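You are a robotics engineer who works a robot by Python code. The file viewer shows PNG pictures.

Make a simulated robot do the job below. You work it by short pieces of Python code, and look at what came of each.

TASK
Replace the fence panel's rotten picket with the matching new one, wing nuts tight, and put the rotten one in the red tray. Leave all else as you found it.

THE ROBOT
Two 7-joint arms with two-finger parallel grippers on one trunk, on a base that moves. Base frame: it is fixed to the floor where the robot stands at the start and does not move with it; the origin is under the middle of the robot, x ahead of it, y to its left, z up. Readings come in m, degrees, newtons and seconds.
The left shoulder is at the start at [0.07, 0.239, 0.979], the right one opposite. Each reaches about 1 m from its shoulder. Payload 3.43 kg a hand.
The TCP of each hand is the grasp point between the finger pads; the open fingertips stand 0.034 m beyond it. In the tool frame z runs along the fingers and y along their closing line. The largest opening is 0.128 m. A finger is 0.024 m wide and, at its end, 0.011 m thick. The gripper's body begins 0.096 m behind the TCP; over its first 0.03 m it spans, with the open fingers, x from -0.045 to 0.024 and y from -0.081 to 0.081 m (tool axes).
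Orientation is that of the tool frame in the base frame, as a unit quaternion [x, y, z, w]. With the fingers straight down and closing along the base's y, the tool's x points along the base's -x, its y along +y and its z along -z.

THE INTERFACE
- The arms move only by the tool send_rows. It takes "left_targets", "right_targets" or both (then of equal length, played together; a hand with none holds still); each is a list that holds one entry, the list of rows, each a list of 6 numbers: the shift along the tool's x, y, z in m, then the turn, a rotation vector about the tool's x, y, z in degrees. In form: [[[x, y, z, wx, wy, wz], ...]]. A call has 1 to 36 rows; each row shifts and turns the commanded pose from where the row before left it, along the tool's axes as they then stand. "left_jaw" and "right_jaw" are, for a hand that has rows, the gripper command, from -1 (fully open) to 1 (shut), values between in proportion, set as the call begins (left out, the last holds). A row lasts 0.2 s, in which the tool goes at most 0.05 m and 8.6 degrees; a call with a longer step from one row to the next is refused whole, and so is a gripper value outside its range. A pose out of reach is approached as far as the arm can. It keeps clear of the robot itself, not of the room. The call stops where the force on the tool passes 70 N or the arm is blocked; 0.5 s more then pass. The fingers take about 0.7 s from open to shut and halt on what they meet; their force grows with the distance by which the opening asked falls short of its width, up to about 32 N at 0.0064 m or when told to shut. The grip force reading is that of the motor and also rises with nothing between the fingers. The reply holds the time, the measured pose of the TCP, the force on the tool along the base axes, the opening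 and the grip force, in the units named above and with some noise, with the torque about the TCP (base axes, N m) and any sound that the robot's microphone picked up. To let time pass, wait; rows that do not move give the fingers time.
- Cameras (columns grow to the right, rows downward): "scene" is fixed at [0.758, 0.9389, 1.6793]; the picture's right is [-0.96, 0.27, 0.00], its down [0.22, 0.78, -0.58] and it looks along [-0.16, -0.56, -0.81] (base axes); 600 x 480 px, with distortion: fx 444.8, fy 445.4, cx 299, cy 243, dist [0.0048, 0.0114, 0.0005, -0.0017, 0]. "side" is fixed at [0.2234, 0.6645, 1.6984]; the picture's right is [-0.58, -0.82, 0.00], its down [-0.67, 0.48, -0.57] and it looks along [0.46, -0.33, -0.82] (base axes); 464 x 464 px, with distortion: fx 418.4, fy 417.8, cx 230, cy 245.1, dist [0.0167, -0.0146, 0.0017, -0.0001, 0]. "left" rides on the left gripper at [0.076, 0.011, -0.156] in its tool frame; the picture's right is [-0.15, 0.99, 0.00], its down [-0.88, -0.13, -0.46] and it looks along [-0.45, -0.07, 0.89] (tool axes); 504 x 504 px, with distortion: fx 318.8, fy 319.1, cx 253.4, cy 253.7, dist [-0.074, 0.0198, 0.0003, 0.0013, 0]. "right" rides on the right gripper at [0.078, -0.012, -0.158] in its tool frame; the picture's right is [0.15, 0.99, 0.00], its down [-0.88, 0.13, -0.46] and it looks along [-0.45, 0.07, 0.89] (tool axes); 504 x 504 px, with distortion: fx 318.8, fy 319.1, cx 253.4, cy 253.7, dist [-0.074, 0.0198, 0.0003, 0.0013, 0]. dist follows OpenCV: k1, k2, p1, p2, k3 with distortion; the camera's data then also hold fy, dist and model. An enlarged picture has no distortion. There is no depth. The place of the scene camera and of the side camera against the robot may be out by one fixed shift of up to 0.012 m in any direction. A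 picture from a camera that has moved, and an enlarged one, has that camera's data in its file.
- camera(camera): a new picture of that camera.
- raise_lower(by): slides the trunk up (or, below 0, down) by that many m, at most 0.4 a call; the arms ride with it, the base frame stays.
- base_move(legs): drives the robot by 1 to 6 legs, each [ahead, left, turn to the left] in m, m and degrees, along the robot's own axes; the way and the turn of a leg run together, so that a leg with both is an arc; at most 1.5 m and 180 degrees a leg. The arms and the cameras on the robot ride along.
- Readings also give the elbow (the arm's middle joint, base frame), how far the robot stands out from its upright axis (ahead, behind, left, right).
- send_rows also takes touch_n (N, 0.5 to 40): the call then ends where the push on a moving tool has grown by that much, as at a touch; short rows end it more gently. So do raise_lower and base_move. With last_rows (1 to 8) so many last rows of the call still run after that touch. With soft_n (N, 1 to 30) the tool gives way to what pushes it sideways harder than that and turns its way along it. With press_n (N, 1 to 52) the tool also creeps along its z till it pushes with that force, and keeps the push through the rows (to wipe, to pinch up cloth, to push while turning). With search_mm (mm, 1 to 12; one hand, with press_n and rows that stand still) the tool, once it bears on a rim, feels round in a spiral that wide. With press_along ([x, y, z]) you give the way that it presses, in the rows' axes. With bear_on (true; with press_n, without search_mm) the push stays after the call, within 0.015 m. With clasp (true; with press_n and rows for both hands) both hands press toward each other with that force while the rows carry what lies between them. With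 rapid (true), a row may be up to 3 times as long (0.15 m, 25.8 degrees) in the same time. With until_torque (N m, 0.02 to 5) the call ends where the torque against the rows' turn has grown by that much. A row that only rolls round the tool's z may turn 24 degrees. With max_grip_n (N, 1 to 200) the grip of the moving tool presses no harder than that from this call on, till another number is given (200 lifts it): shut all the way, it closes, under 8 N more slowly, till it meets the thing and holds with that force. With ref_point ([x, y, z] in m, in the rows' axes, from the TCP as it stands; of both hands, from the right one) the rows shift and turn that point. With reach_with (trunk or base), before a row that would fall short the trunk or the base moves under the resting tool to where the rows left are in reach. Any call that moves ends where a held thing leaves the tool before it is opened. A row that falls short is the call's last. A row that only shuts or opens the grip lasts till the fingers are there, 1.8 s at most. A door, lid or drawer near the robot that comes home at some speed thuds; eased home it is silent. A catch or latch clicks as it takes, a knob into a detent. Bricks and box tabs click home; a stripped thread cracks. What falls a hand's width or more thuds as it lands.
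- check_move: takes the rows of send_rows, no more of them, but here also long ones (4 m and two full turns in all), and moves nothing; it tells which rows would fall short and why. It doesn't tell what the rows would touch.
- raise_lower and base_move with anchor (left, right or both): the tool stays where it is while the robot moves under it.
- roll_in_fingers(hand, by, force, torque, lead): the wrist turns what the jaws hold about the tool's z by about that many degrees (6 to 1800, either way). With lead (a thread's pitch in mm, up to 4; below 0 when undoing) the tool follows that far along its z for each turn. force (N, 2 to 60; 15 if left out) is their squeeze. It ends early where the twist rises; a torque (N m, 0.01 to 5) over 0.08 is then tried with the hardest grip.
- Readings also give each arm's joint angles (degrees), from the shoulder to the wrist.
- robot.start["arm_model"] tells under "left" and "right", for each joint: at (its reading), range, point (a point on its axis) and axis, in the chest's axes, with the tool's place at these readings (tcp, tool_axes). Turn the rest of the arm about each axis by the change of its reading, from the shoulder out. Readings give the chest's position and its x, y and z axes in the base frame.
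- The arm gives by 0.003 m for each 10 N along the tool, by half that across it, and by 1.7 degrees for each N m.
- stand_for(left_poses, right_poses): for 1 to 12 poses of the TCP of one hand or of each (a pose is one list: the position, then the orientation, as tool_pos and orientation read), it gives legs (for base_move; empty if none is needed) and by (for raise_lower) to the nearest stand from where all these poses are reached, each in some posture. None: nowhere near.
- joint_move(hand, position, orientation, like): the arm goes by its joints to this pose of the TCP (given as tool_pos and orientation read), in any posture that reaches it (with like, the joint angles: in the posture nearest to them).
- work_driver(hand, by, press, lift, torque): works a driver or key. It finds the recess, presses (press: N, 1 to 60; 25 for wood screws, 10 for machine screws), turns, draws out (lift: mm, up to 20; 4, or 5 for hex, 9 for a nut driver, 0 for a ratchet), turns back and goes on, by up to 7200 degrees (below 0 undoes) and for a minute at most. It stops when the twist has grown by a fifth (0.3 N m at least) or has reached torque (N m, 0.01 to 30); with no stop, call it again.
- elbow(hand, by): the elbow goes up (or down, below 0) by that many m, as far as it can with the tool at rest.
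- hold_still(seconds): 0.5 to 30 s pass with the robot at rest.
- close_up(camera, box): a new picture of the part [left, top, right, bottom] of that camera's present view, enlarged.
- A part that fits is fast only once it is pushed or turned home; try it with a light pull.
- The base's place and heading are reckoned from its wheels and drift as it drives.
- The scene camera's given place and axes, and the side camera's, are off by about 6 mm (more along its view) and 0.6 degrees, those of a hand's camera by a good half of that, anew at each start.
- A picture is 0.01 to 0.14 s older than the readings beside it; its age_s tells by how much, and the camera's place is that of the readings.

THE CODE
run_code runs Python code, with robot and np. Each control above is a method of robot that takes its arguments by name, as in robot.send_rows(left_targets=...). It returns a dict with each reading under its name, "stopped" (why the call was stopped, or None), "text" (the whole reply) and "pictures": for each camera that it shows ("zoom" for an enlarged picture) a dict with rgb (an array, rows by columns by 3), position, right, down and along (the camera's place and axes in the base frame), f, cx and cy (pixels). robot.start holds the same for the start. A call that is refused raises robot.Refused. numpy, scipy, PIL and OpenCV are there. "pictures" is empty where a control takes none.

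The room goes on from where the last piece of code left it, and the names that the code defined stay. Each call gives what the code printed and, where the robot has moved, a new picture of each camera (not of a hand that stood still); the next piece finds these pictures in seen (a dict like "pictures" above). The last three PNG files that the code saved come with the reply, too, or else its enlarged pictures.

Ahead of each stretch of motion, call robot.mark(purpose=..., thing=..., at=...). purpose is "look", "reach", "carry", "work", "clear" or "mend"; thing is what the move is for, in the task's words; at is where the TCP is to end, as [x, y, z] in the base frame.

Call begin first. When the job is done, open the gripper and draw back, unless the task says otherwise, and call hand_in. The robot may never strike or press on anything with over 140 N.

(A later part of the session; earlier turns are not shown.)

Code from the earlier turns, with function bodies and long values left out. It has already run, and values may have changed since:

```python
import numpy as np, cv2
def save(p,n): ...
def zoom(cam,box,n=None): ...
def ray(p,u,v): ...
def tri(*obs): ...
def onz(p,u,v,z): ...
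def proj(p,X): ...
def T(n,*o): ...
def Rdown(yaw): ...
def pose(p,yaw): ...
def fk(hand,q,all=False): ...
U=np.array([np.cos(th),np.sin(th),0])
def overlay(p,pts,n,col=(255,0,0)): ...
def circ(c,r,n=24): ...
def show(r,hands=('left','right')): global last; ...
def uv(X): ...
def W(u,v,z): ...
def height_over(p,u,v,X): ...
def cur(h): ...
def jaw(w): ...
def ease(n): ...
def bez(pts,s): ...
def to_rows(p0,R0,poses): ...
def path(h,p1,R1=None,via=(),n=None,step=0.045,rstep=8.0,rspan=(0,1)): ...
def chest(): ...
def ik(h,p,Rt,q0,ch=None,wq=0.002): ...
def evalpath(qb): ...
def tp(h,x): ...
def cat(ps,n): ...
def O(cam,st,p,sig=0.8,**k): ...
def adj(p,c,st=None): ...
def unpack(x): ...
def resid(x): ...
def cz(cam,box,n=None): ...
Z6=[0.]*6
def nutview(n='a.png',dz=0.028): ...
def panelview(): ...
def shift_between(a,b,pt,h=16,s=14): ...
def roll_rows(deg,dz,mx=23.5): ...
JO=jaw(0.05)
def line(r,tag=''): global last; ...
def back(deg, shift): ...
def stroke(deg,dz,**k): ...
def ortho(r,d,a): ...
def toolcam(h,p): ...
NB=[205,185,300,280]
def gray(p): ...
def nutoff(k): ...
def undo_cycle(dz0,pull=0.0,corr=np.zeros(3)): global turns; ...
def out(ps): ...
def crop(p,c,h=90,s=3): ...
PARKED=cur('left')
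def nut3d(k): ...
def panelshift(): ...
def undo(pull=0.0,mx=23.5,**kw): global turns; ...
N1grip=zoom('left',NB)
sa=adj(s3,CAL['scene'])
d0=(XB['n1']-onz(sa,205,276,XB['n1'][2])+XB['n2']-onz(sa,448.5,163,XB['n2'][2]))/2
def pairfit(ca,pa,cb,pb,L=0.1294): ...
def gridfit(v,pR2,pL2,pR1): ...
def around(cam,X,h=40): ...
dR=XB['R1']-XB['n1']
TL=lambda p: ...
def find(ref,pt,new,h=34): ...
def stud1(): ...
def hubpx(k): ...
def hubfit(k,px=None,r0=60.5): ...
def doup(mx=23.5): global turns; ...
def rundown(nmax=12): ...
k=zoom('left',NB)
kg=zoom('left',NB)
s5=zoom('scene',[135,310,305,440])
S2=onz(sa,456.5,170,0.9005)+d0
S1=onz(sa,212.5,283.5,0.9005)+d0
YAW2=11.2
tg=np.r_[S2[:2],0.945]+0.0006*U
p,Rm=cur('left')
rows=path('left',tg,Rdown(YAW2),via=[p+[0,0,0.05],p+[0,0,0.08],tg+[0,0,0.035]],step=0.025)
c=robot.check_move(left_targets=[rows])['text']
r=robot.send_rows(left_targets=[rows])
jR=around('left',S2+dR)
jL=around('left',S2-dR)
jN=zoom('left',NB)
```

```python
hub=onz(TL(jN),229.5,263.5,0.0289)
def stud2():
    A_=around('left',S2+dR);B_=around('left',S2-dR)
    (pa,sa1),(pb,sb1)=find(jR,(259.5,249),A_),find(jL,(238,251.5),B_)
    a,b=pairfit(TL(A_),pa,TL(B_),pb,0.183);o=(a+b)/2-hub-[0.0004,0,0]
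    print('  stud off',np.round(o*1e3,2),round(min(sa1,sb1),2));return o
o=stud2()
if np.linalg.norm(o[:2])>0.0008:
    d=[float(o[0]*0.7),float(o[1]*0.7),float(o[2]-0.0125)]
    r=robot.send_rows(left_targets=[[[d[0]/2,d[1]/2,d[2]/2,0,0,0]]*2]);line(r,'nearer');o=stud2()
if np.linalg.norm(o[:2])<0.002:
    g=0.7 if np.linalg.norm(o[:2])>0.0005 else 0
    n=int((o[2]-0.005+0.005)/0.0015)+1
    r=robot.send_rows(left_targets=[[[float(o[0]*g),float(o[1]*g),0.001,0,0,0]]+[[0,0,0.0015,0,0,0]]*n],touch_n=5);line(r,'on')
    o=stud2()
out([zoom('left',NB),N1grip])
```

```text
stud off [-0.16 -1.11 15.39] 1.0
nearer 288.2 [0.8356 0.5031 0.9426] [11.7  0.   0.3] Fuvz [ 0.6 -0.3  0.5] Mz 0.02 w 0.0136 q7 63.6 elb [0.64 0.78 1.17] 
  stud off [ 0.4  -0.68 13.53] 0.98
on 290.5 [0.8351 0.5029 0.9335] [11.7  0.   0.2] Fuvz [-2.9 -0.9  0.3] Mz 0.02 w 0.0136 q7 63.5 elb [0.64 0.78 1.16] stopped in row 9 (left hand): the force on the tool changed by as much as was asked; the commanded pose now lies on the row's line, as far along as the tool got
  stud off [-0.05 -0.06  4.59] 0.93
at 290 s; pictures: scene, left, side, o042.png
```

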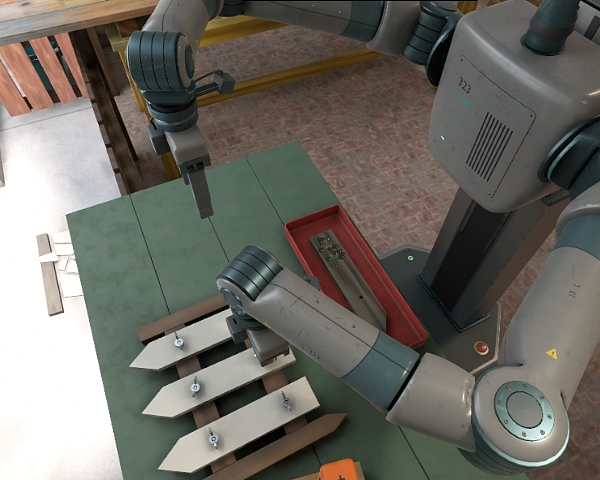

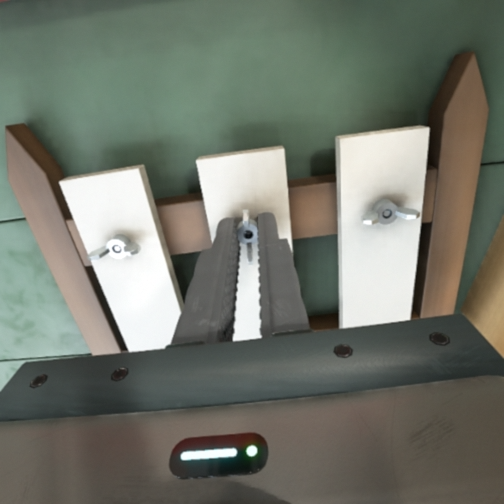

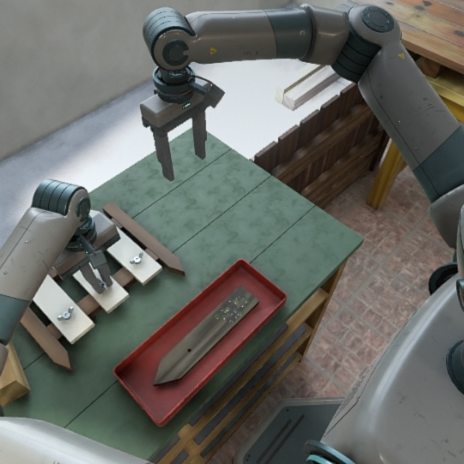

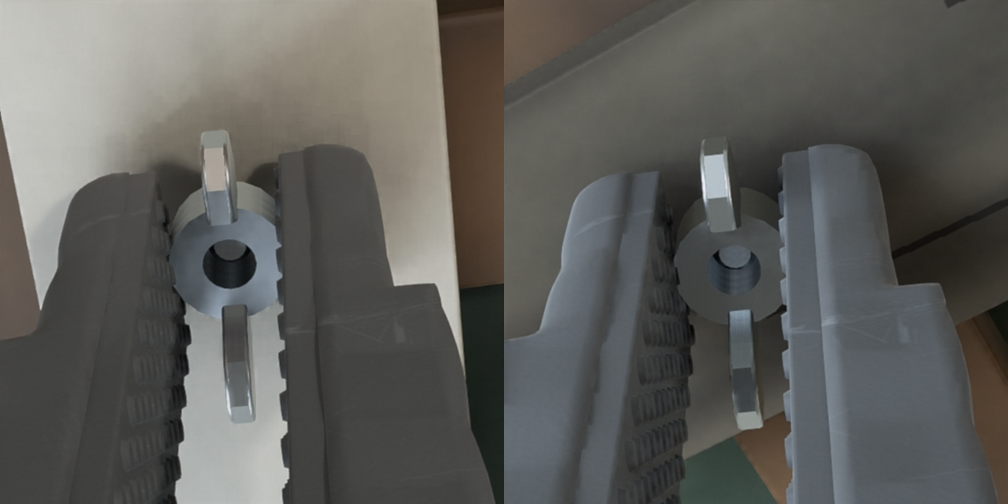

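```python
YAW=11.5-90
robot.mark(purpose='work',thing='near wing nut',at=[float(x) for x in cur('left')[0]-[0,0,0.005]])
turns=0;pics=[]
rows=roll_rows(180,0.0017,14)
c=robot.check_move(left_targets=[rows])['text'];print(c);assert 'every' in c
r=robot.send_rows(left_targets=[rows],ref_point=[0.0004,0,0],until_torque=0.18);turns+=0.5;line(r,'do %.1f'%turns)
if r['stopped'] is None:
    r=back(-180,[0,0,0.001]);line(r,' back')
    if r['stopped'] is None: rundown(8)
out([pics[0],zoom('left',NB)]);print(turns,nut3d(zoom('left',NB)))
```

```text
every row is in reach
do 0.5 294.1 [0.8332 0.5028 0.9329] [-168.6    0.     0.1] Fuvz [-2.5 -0.1  2.3] Mz 0.03 w 0.0136 q7 -116.6 elb [0.64 0.78 1.17] 
 back 296.9 [0.836  0.5012 0.9316] [11.5 -0.3  0.3] Fuvz [ 0.1  0.6 -0.3] Mz 0.0 w 0.05 q7 63.7 elb [0.65 0.78 1.16] 
   nut [-0.8  0.7  0.9] True
do 1.0 300.4 [0.8363 0.5018 0.9329] [-168.4   -0.1   -0.1] Fuvz [ 1.3 -2.7  0.3] Mz 0.0 w 0.0136 q7 -116.4 elb [0.64 0.79 1.17] 
 back 303.2 [0.8335 0.5036 0.9308] [11.5 -0.4  0.2] Fuvz [ 0.8 -0.2 -0.2] Mz 0.01 w 0.0495 q7 63.7 elb [0.64 0.79 1.16] 
   nut [-1.3 -1.3 -0. ] True
do 1.5 306.7 [0.8349 0.5033 0.9315] [-168.4    0.1    0.1] Fuvz [-1.6  1.6  1.8] Mz 0.02 w 0.0139 q7 -116.6 elb [0.64 0.78 1.17] 
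 back 309.4 [0.8355 0.5011 0.932 ] [11.7 -0.3  0.3] Fuvz [-0.3 -0.   0.3] Mz 0.01 w 0.0498 q7 63.7 elb [0.64 0.79 1.16] 
   nut [-1.   0.9  0.9] True
do 2.0 313.0 [0.8357 0.5031 0.9307] [-168.6    0.     0.1] Fuvz [-2.5  0.8  0.5] Mz 0.08 w 0.0137 q7 -117.1 elb [0.65 0.78 1.17] 
 back 316.0 [0.8378 0.5031 0.9312] [11.7  0.   0.2] Fuvz [-0.3 -0.7  0.6] Mz 0.0 w 0.05 q7 63.1 elb [0.64 0.78 1.16] 
   nut [-1.7  0.4  0.3] True
do 2.5 319.3 [0.8378 0.5035 0.9305] [-168.5   -0.2    0. ] Fuvz [-1.1 -0.8  3.6] Mz 0.04 w 0.0138 q7 -117.3 elb [0.64 0.78 1.17] 
 back 322.1 [0.8379 0.5034 0.9309] [11.5 -0.4  0.3] Fuvz [ 0.5  0.2 -0.3] Mz 0.02 w 0.0502 q7 63.1 elb [0.64 0.78 1.16] 
   nut [-0.5 -0.2  0.8] True
do 3.0 325.1 [0.8381 0.5034 0.9299] [-168.5    0.     0.2] Fuvz [-3.4  1.6 -0.2] Mz 0.08 w 0.0139 q7 -117.2 elb [0.64 0.78 1.17] 
 back 327.9 [0.8383 0.5026 0.9296] [11.5 -0.2  0.5] Fuvz [ 0.2 -0.6 -0.5] Mz 0.01 w 0.0496 q7 63.1 elb [0.64 0.78 1.17] 
   nut [-1.1  0.5  0.2] True
do 3.5 330.7 [0.8382 0.5039 0.928 ] [-168.6   -0.3    0. ] Fuvz [2.9 0.3 0.3] Mz 0.03 w 0.0138 q7 -117.0 elb [0.64 0.79 1.17] 
 back 333.5 [0.8381 0.5038 0.9284] [11.6 -0.1  0.1] Fuvz [ 0.1 -0.4  0.1] Mz 0.02 w 0.0497 q7 62.9 elb [0.64 0.78 1.16] 
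   nut [-0.8 -0.2  0.7] True
do 4.0 336.8 [0.8386 0.505  0.9295] [-168.5   -0.2    0.1] Fuvz [1.5 1.  0.5] Mz -0.05 w 0.0138 q7 -117.1 elb [0.64 0.78 1.17] 
 back 339.6 [0.8389 0.502  0.9285] [11.6  0.  -0. ] Fuvz [ 0.3 -0.5  0.3] Mz -0.01 w 0.0497 q7 62.9 elb [0.64 0.78 1.16] 
   nut [-0.9  1.   0.4] True
do 4.5 344.0 [0.8382 0.5042 0.9287] [-168.4    0.2   -0. ] Fuvz [-3.4  0.9  2.3] Mz 0.03 w 0.0138 q7 -117.4 elb [0.65 0.78 1.16] 
 back 347.6 [0.8403 0.5034 0.9274] [11.4  0.   0.1] Fuvz [0.1 0.8 0.2] Mz 0.0 w 0.0499 q7 62.4 elb [0.64 0.78 1.15] 
4.5 (array([-0.0006, -0.0014, -0.0001]), True)
at 348 s; pictures: scene, left, side, o043.png
```

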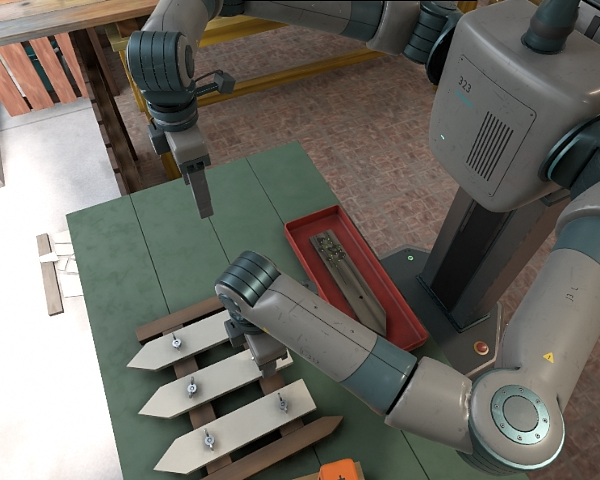

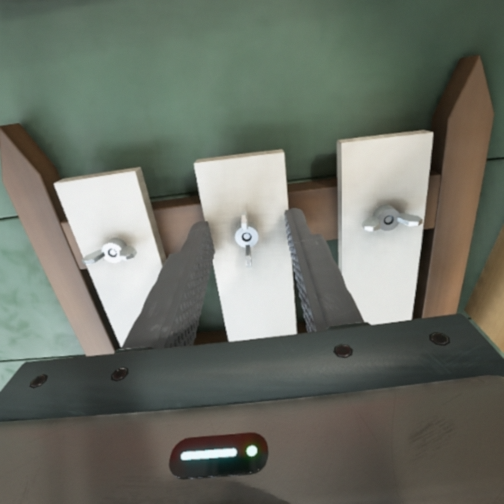

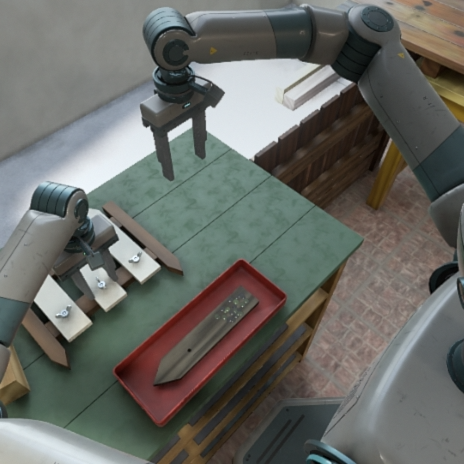

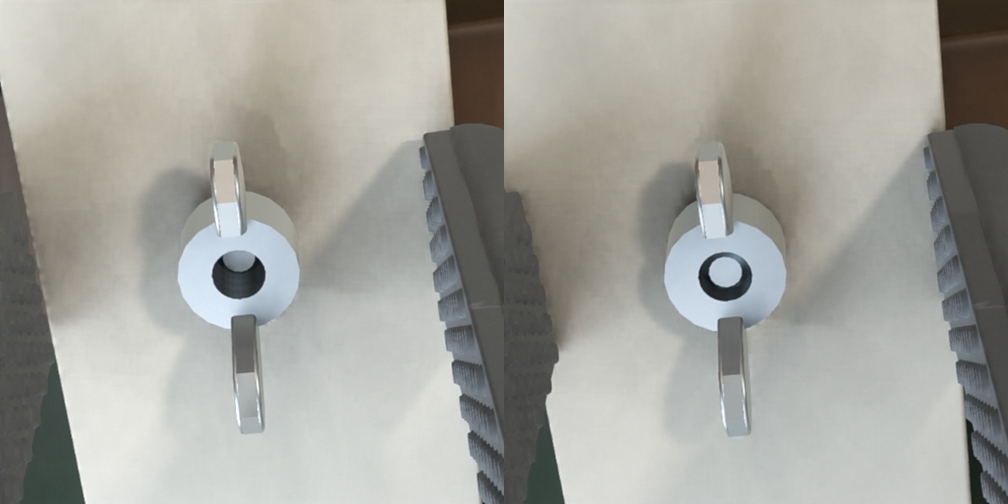

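```python
pv0=zoom('scene',[135,310,305,440])
r=robot.send_rows(left_targets=[[[-0.0002,-0.001,0,0,0,0]]],left_jaw=jaw(0.024));line(r,'centre')
r=robot.send_rows(left_targets=[[Z6]+[[0,0,0.00006,0,0,10.]]*11+[[0,0,0.00004,0,0,5.]]*23],left_jaw=1.0,until_torque=0.3);line(r,'home');print(r['left_moment'])
pv1=zoom('scene',[135,310,305,440])
out([zoom('left',NB),pv1]);print(shift_between(pv0,pv1,(145,127)))
```

```text
centre 348.3 [0.841  0.5033 0.928 ] [11.5  0.1 -0. ] Fuvz [-0.3 -0.9 -0.7] Mz 0.01 w 0.0238 q7 62.4 elb [0.64 0.78 1.16] 
home 358.1 [0.8412 0.5034 0.928 ] [148.8   0.   -0. ] Fuvz [-0.3  1.2  2.1] Mz -0.14 w 0.013 q7 -160.1 elb [0.65 0.78 1.16] stopped in row 35 (left hand): the torque grew by the amount asked; the commanded pose is now the measured one
[0.01, -0.02, -0.14]
[-0.77  0.2   0.95]
at 358 s; pictures: scene, left, side, o044.png
```

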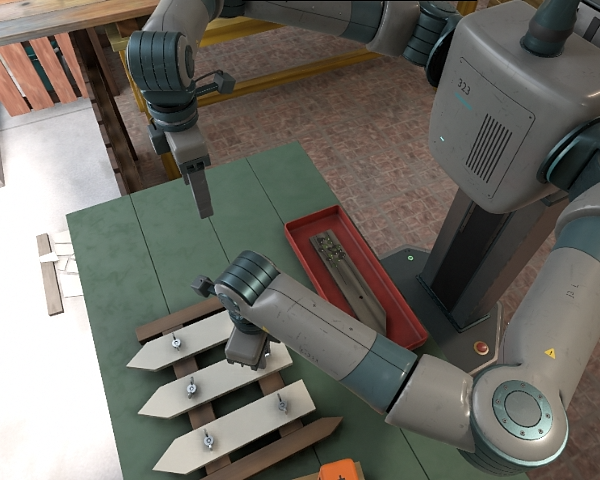

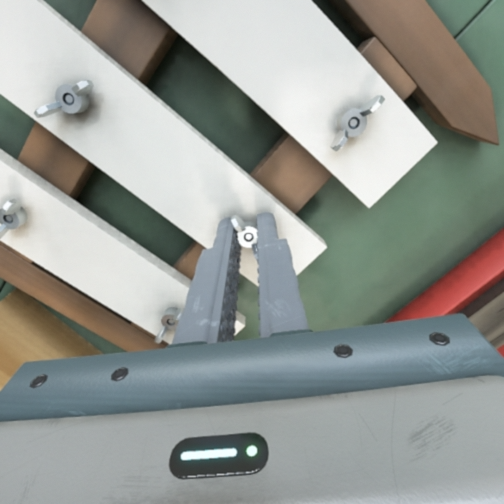

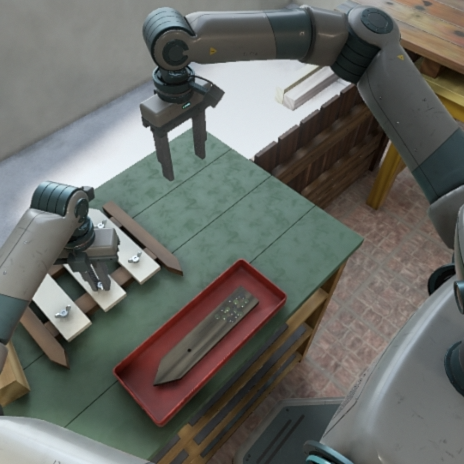

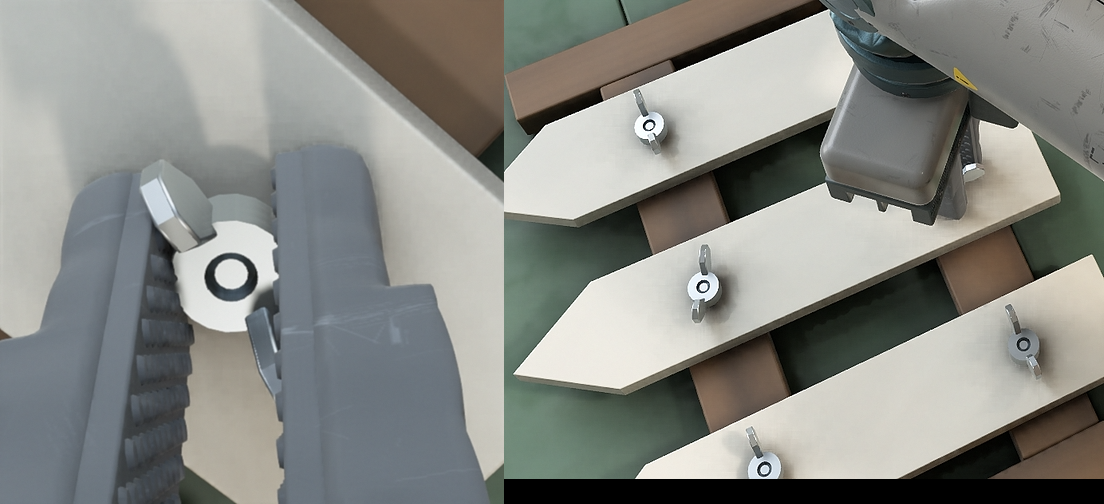

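```python
r=robot.send_rows(left_targets=[[[0,0,0.001,0,0,1.4]]*2+[[0,0,0,0,0,1.4]]*4],until_torque=0.62);line(r,'tighten');print(r['left_moment'])
pv2=zoom('scene',[135,310,305,440])
out([zoom('left',NB),pv2]);print(shift_between(pv1,pv2,(145,127)));print(r['text'][-700:])
```

```text
tighten 360.4 [0.8413 0.5035 0.928 ] [141.6   0.1   0. ] Fuvz [-3.7  0.6  5.4] Mz 0.5 w 0.0133 q7 -167.6 elb [0.64 0.78 1.16] 
[0.05, -0.26, 0.5]
[ 0.05 -0.04  0.99]
, 29.0, -88.7, 91.9, 88.7, -90.6, -167.6]
left_elbow: [0.4964, 0.8829, 1.1645]
right_tool_pos: [0.7841, 0.3888, 1.1006]
right_orientation: [-0.09, 0.996, 0.0, 0.0]
right_force: [0.2, -0.3, -0.3]
right_moment: [0.0, -0.05, 0.0]
right_grip_width: 0.0761
right_grasp_force: 0.1
right_joint angles: [106.3, 26.9, -89.8, 87.8, -75.8, 98.0, -116.5]
right_elbow: [0.6572, 0.0775, 1.2839]
left joints allow a turn about the tool's z of: [0.0, -340.0]
trunk travel left (down, up): [-0.652, 0.288]
robot x, y, heading: [0.1339, 0.3799, 12.1]
stands out: [0.713, 0.299, 0.49, 0.475]
chest position: [0.1374, 0.3781, 1.1715]
chest axes: [[0.9783, 0.2074, -0.0038], [-0.2074, 0.9783, 0.0], [0.0037, 0.0008, 1.0]]
at 360 s; pictures: scene, left, side, o045.png
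```

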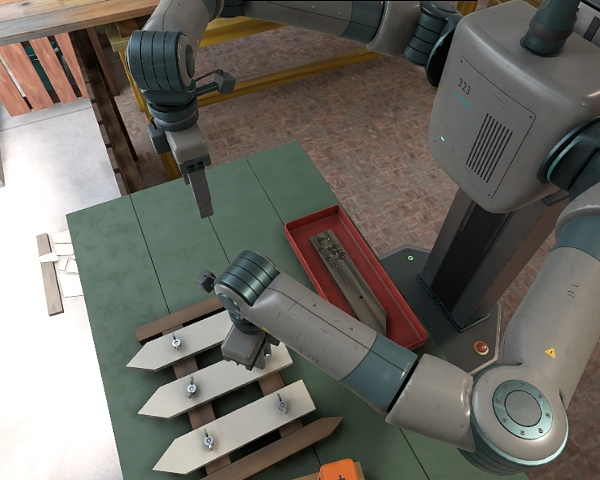

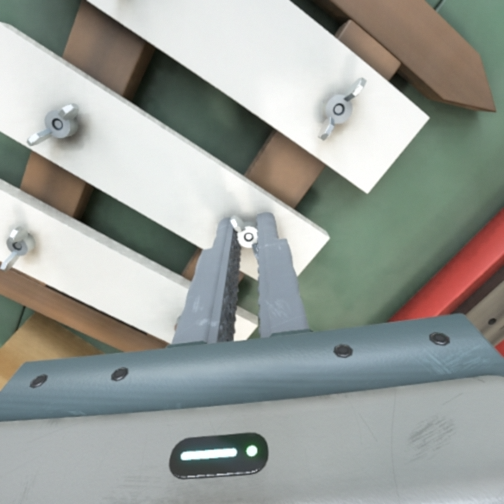

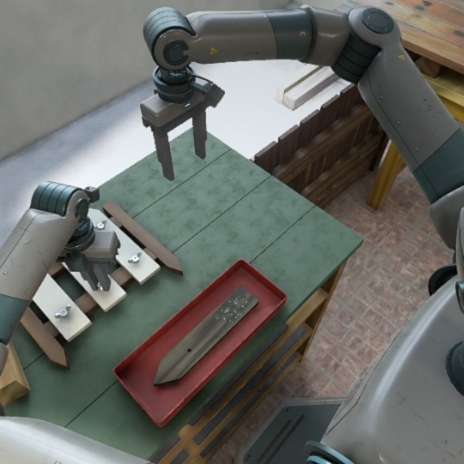

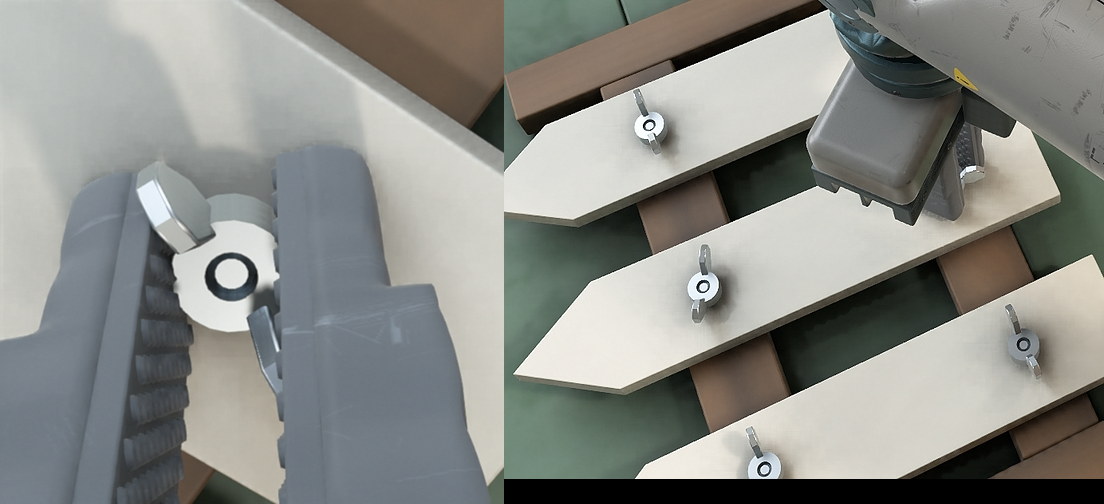

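```python
tg=W(0.72,0.62,1.10)
robot.mark(purpose='clear',thing='near wing nut',at=[float(x) for x in tg])
p,Rm=cur('left')
rows=path('left',tg,Rm,via=[p+[0,0,0.07],p+[0,0,0.14]],step=0.04)
c=robot.check_move(left_targets=[rows])['text'];print(len(rows),c);assert 'every' in c
r=robot.send_rows(left_targets=[[Z6]+rows],left_jaw=jaw(0.08));line(r,'clear')
sF=zoom('scene',[110,250,370,480]);dF=zoom('side',[0,180,200,380])
out([sF,dF]);out([zoom('side',[50,205,160,315]),zoom('right',[354,120,504,330])])
out([around('side',W(0.969,0.504,0.901),13),around('side',W(0.84,0.503,0.901),13),around('side',W(0.84,0.412,0.901),13)])
```

```text
9 every row is in reach
clear 364.2 [0.7209 0.6218 1.0971] [140.8   0.   -0. ] Fuvz [-0.5  0.4  0.6] Mz 0.02 w 0.0803 q7 -164.7 elb [0.55 0.9  1.24]
at 364 s; pictures: scene, left, side, o046.png, o047.png, o048.png
```

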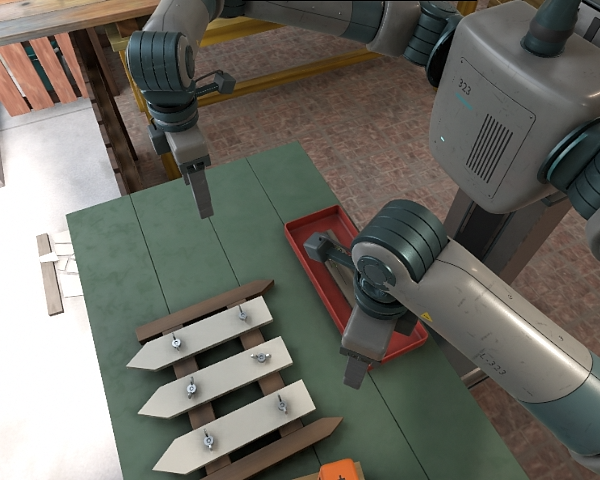

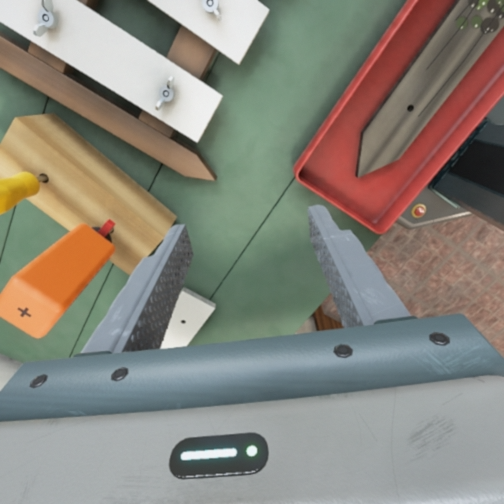

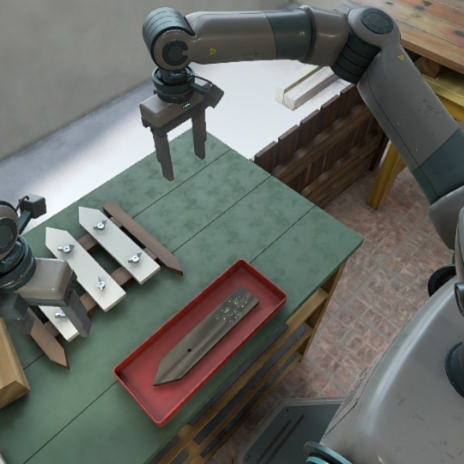

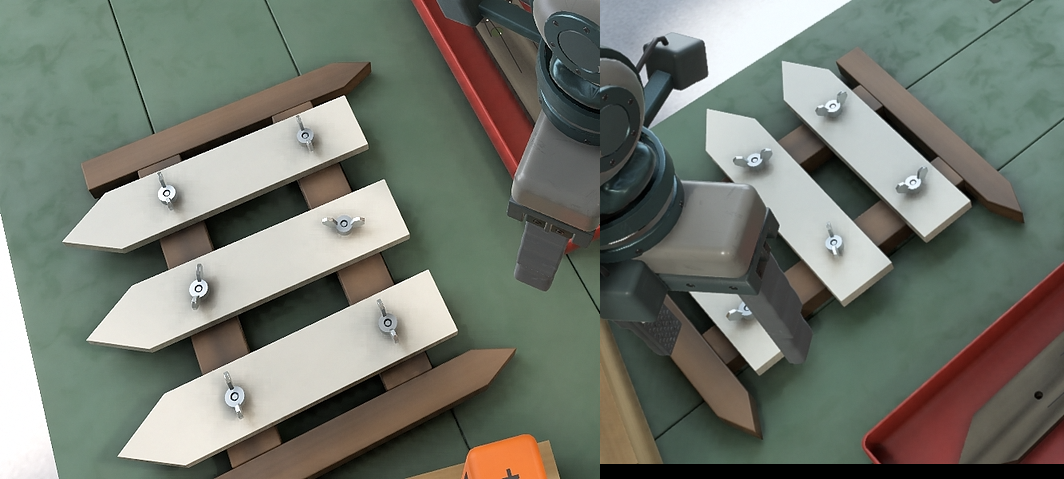

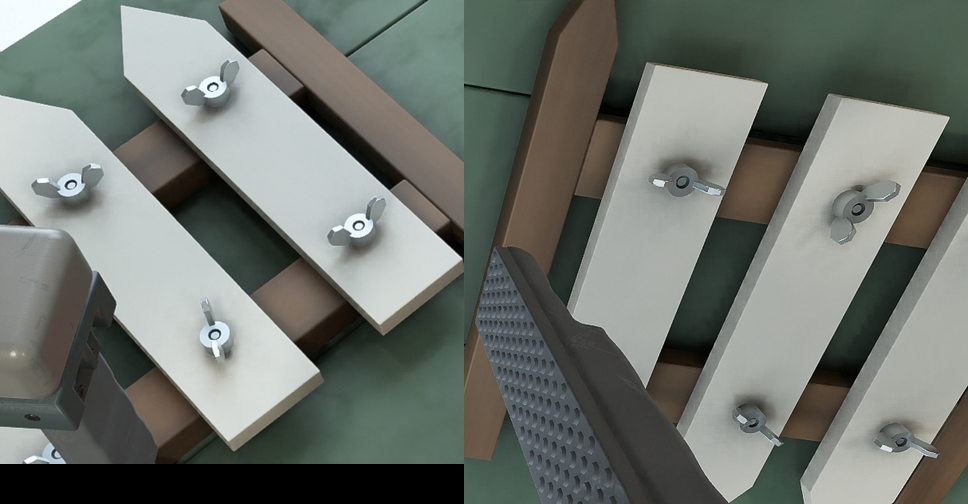

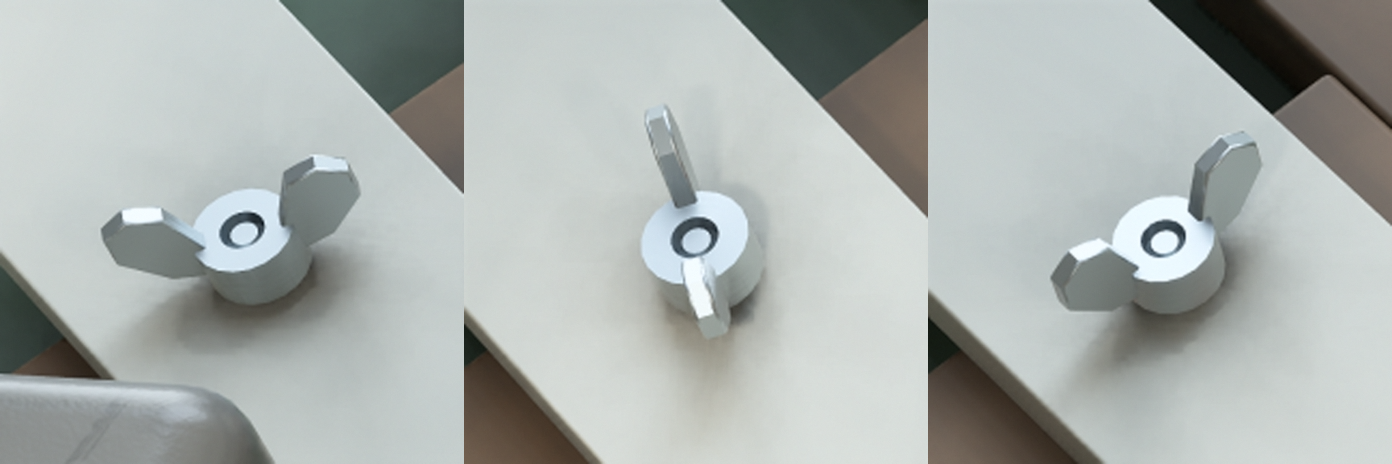

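Request:
hand_in()

```text
Handed in.
```

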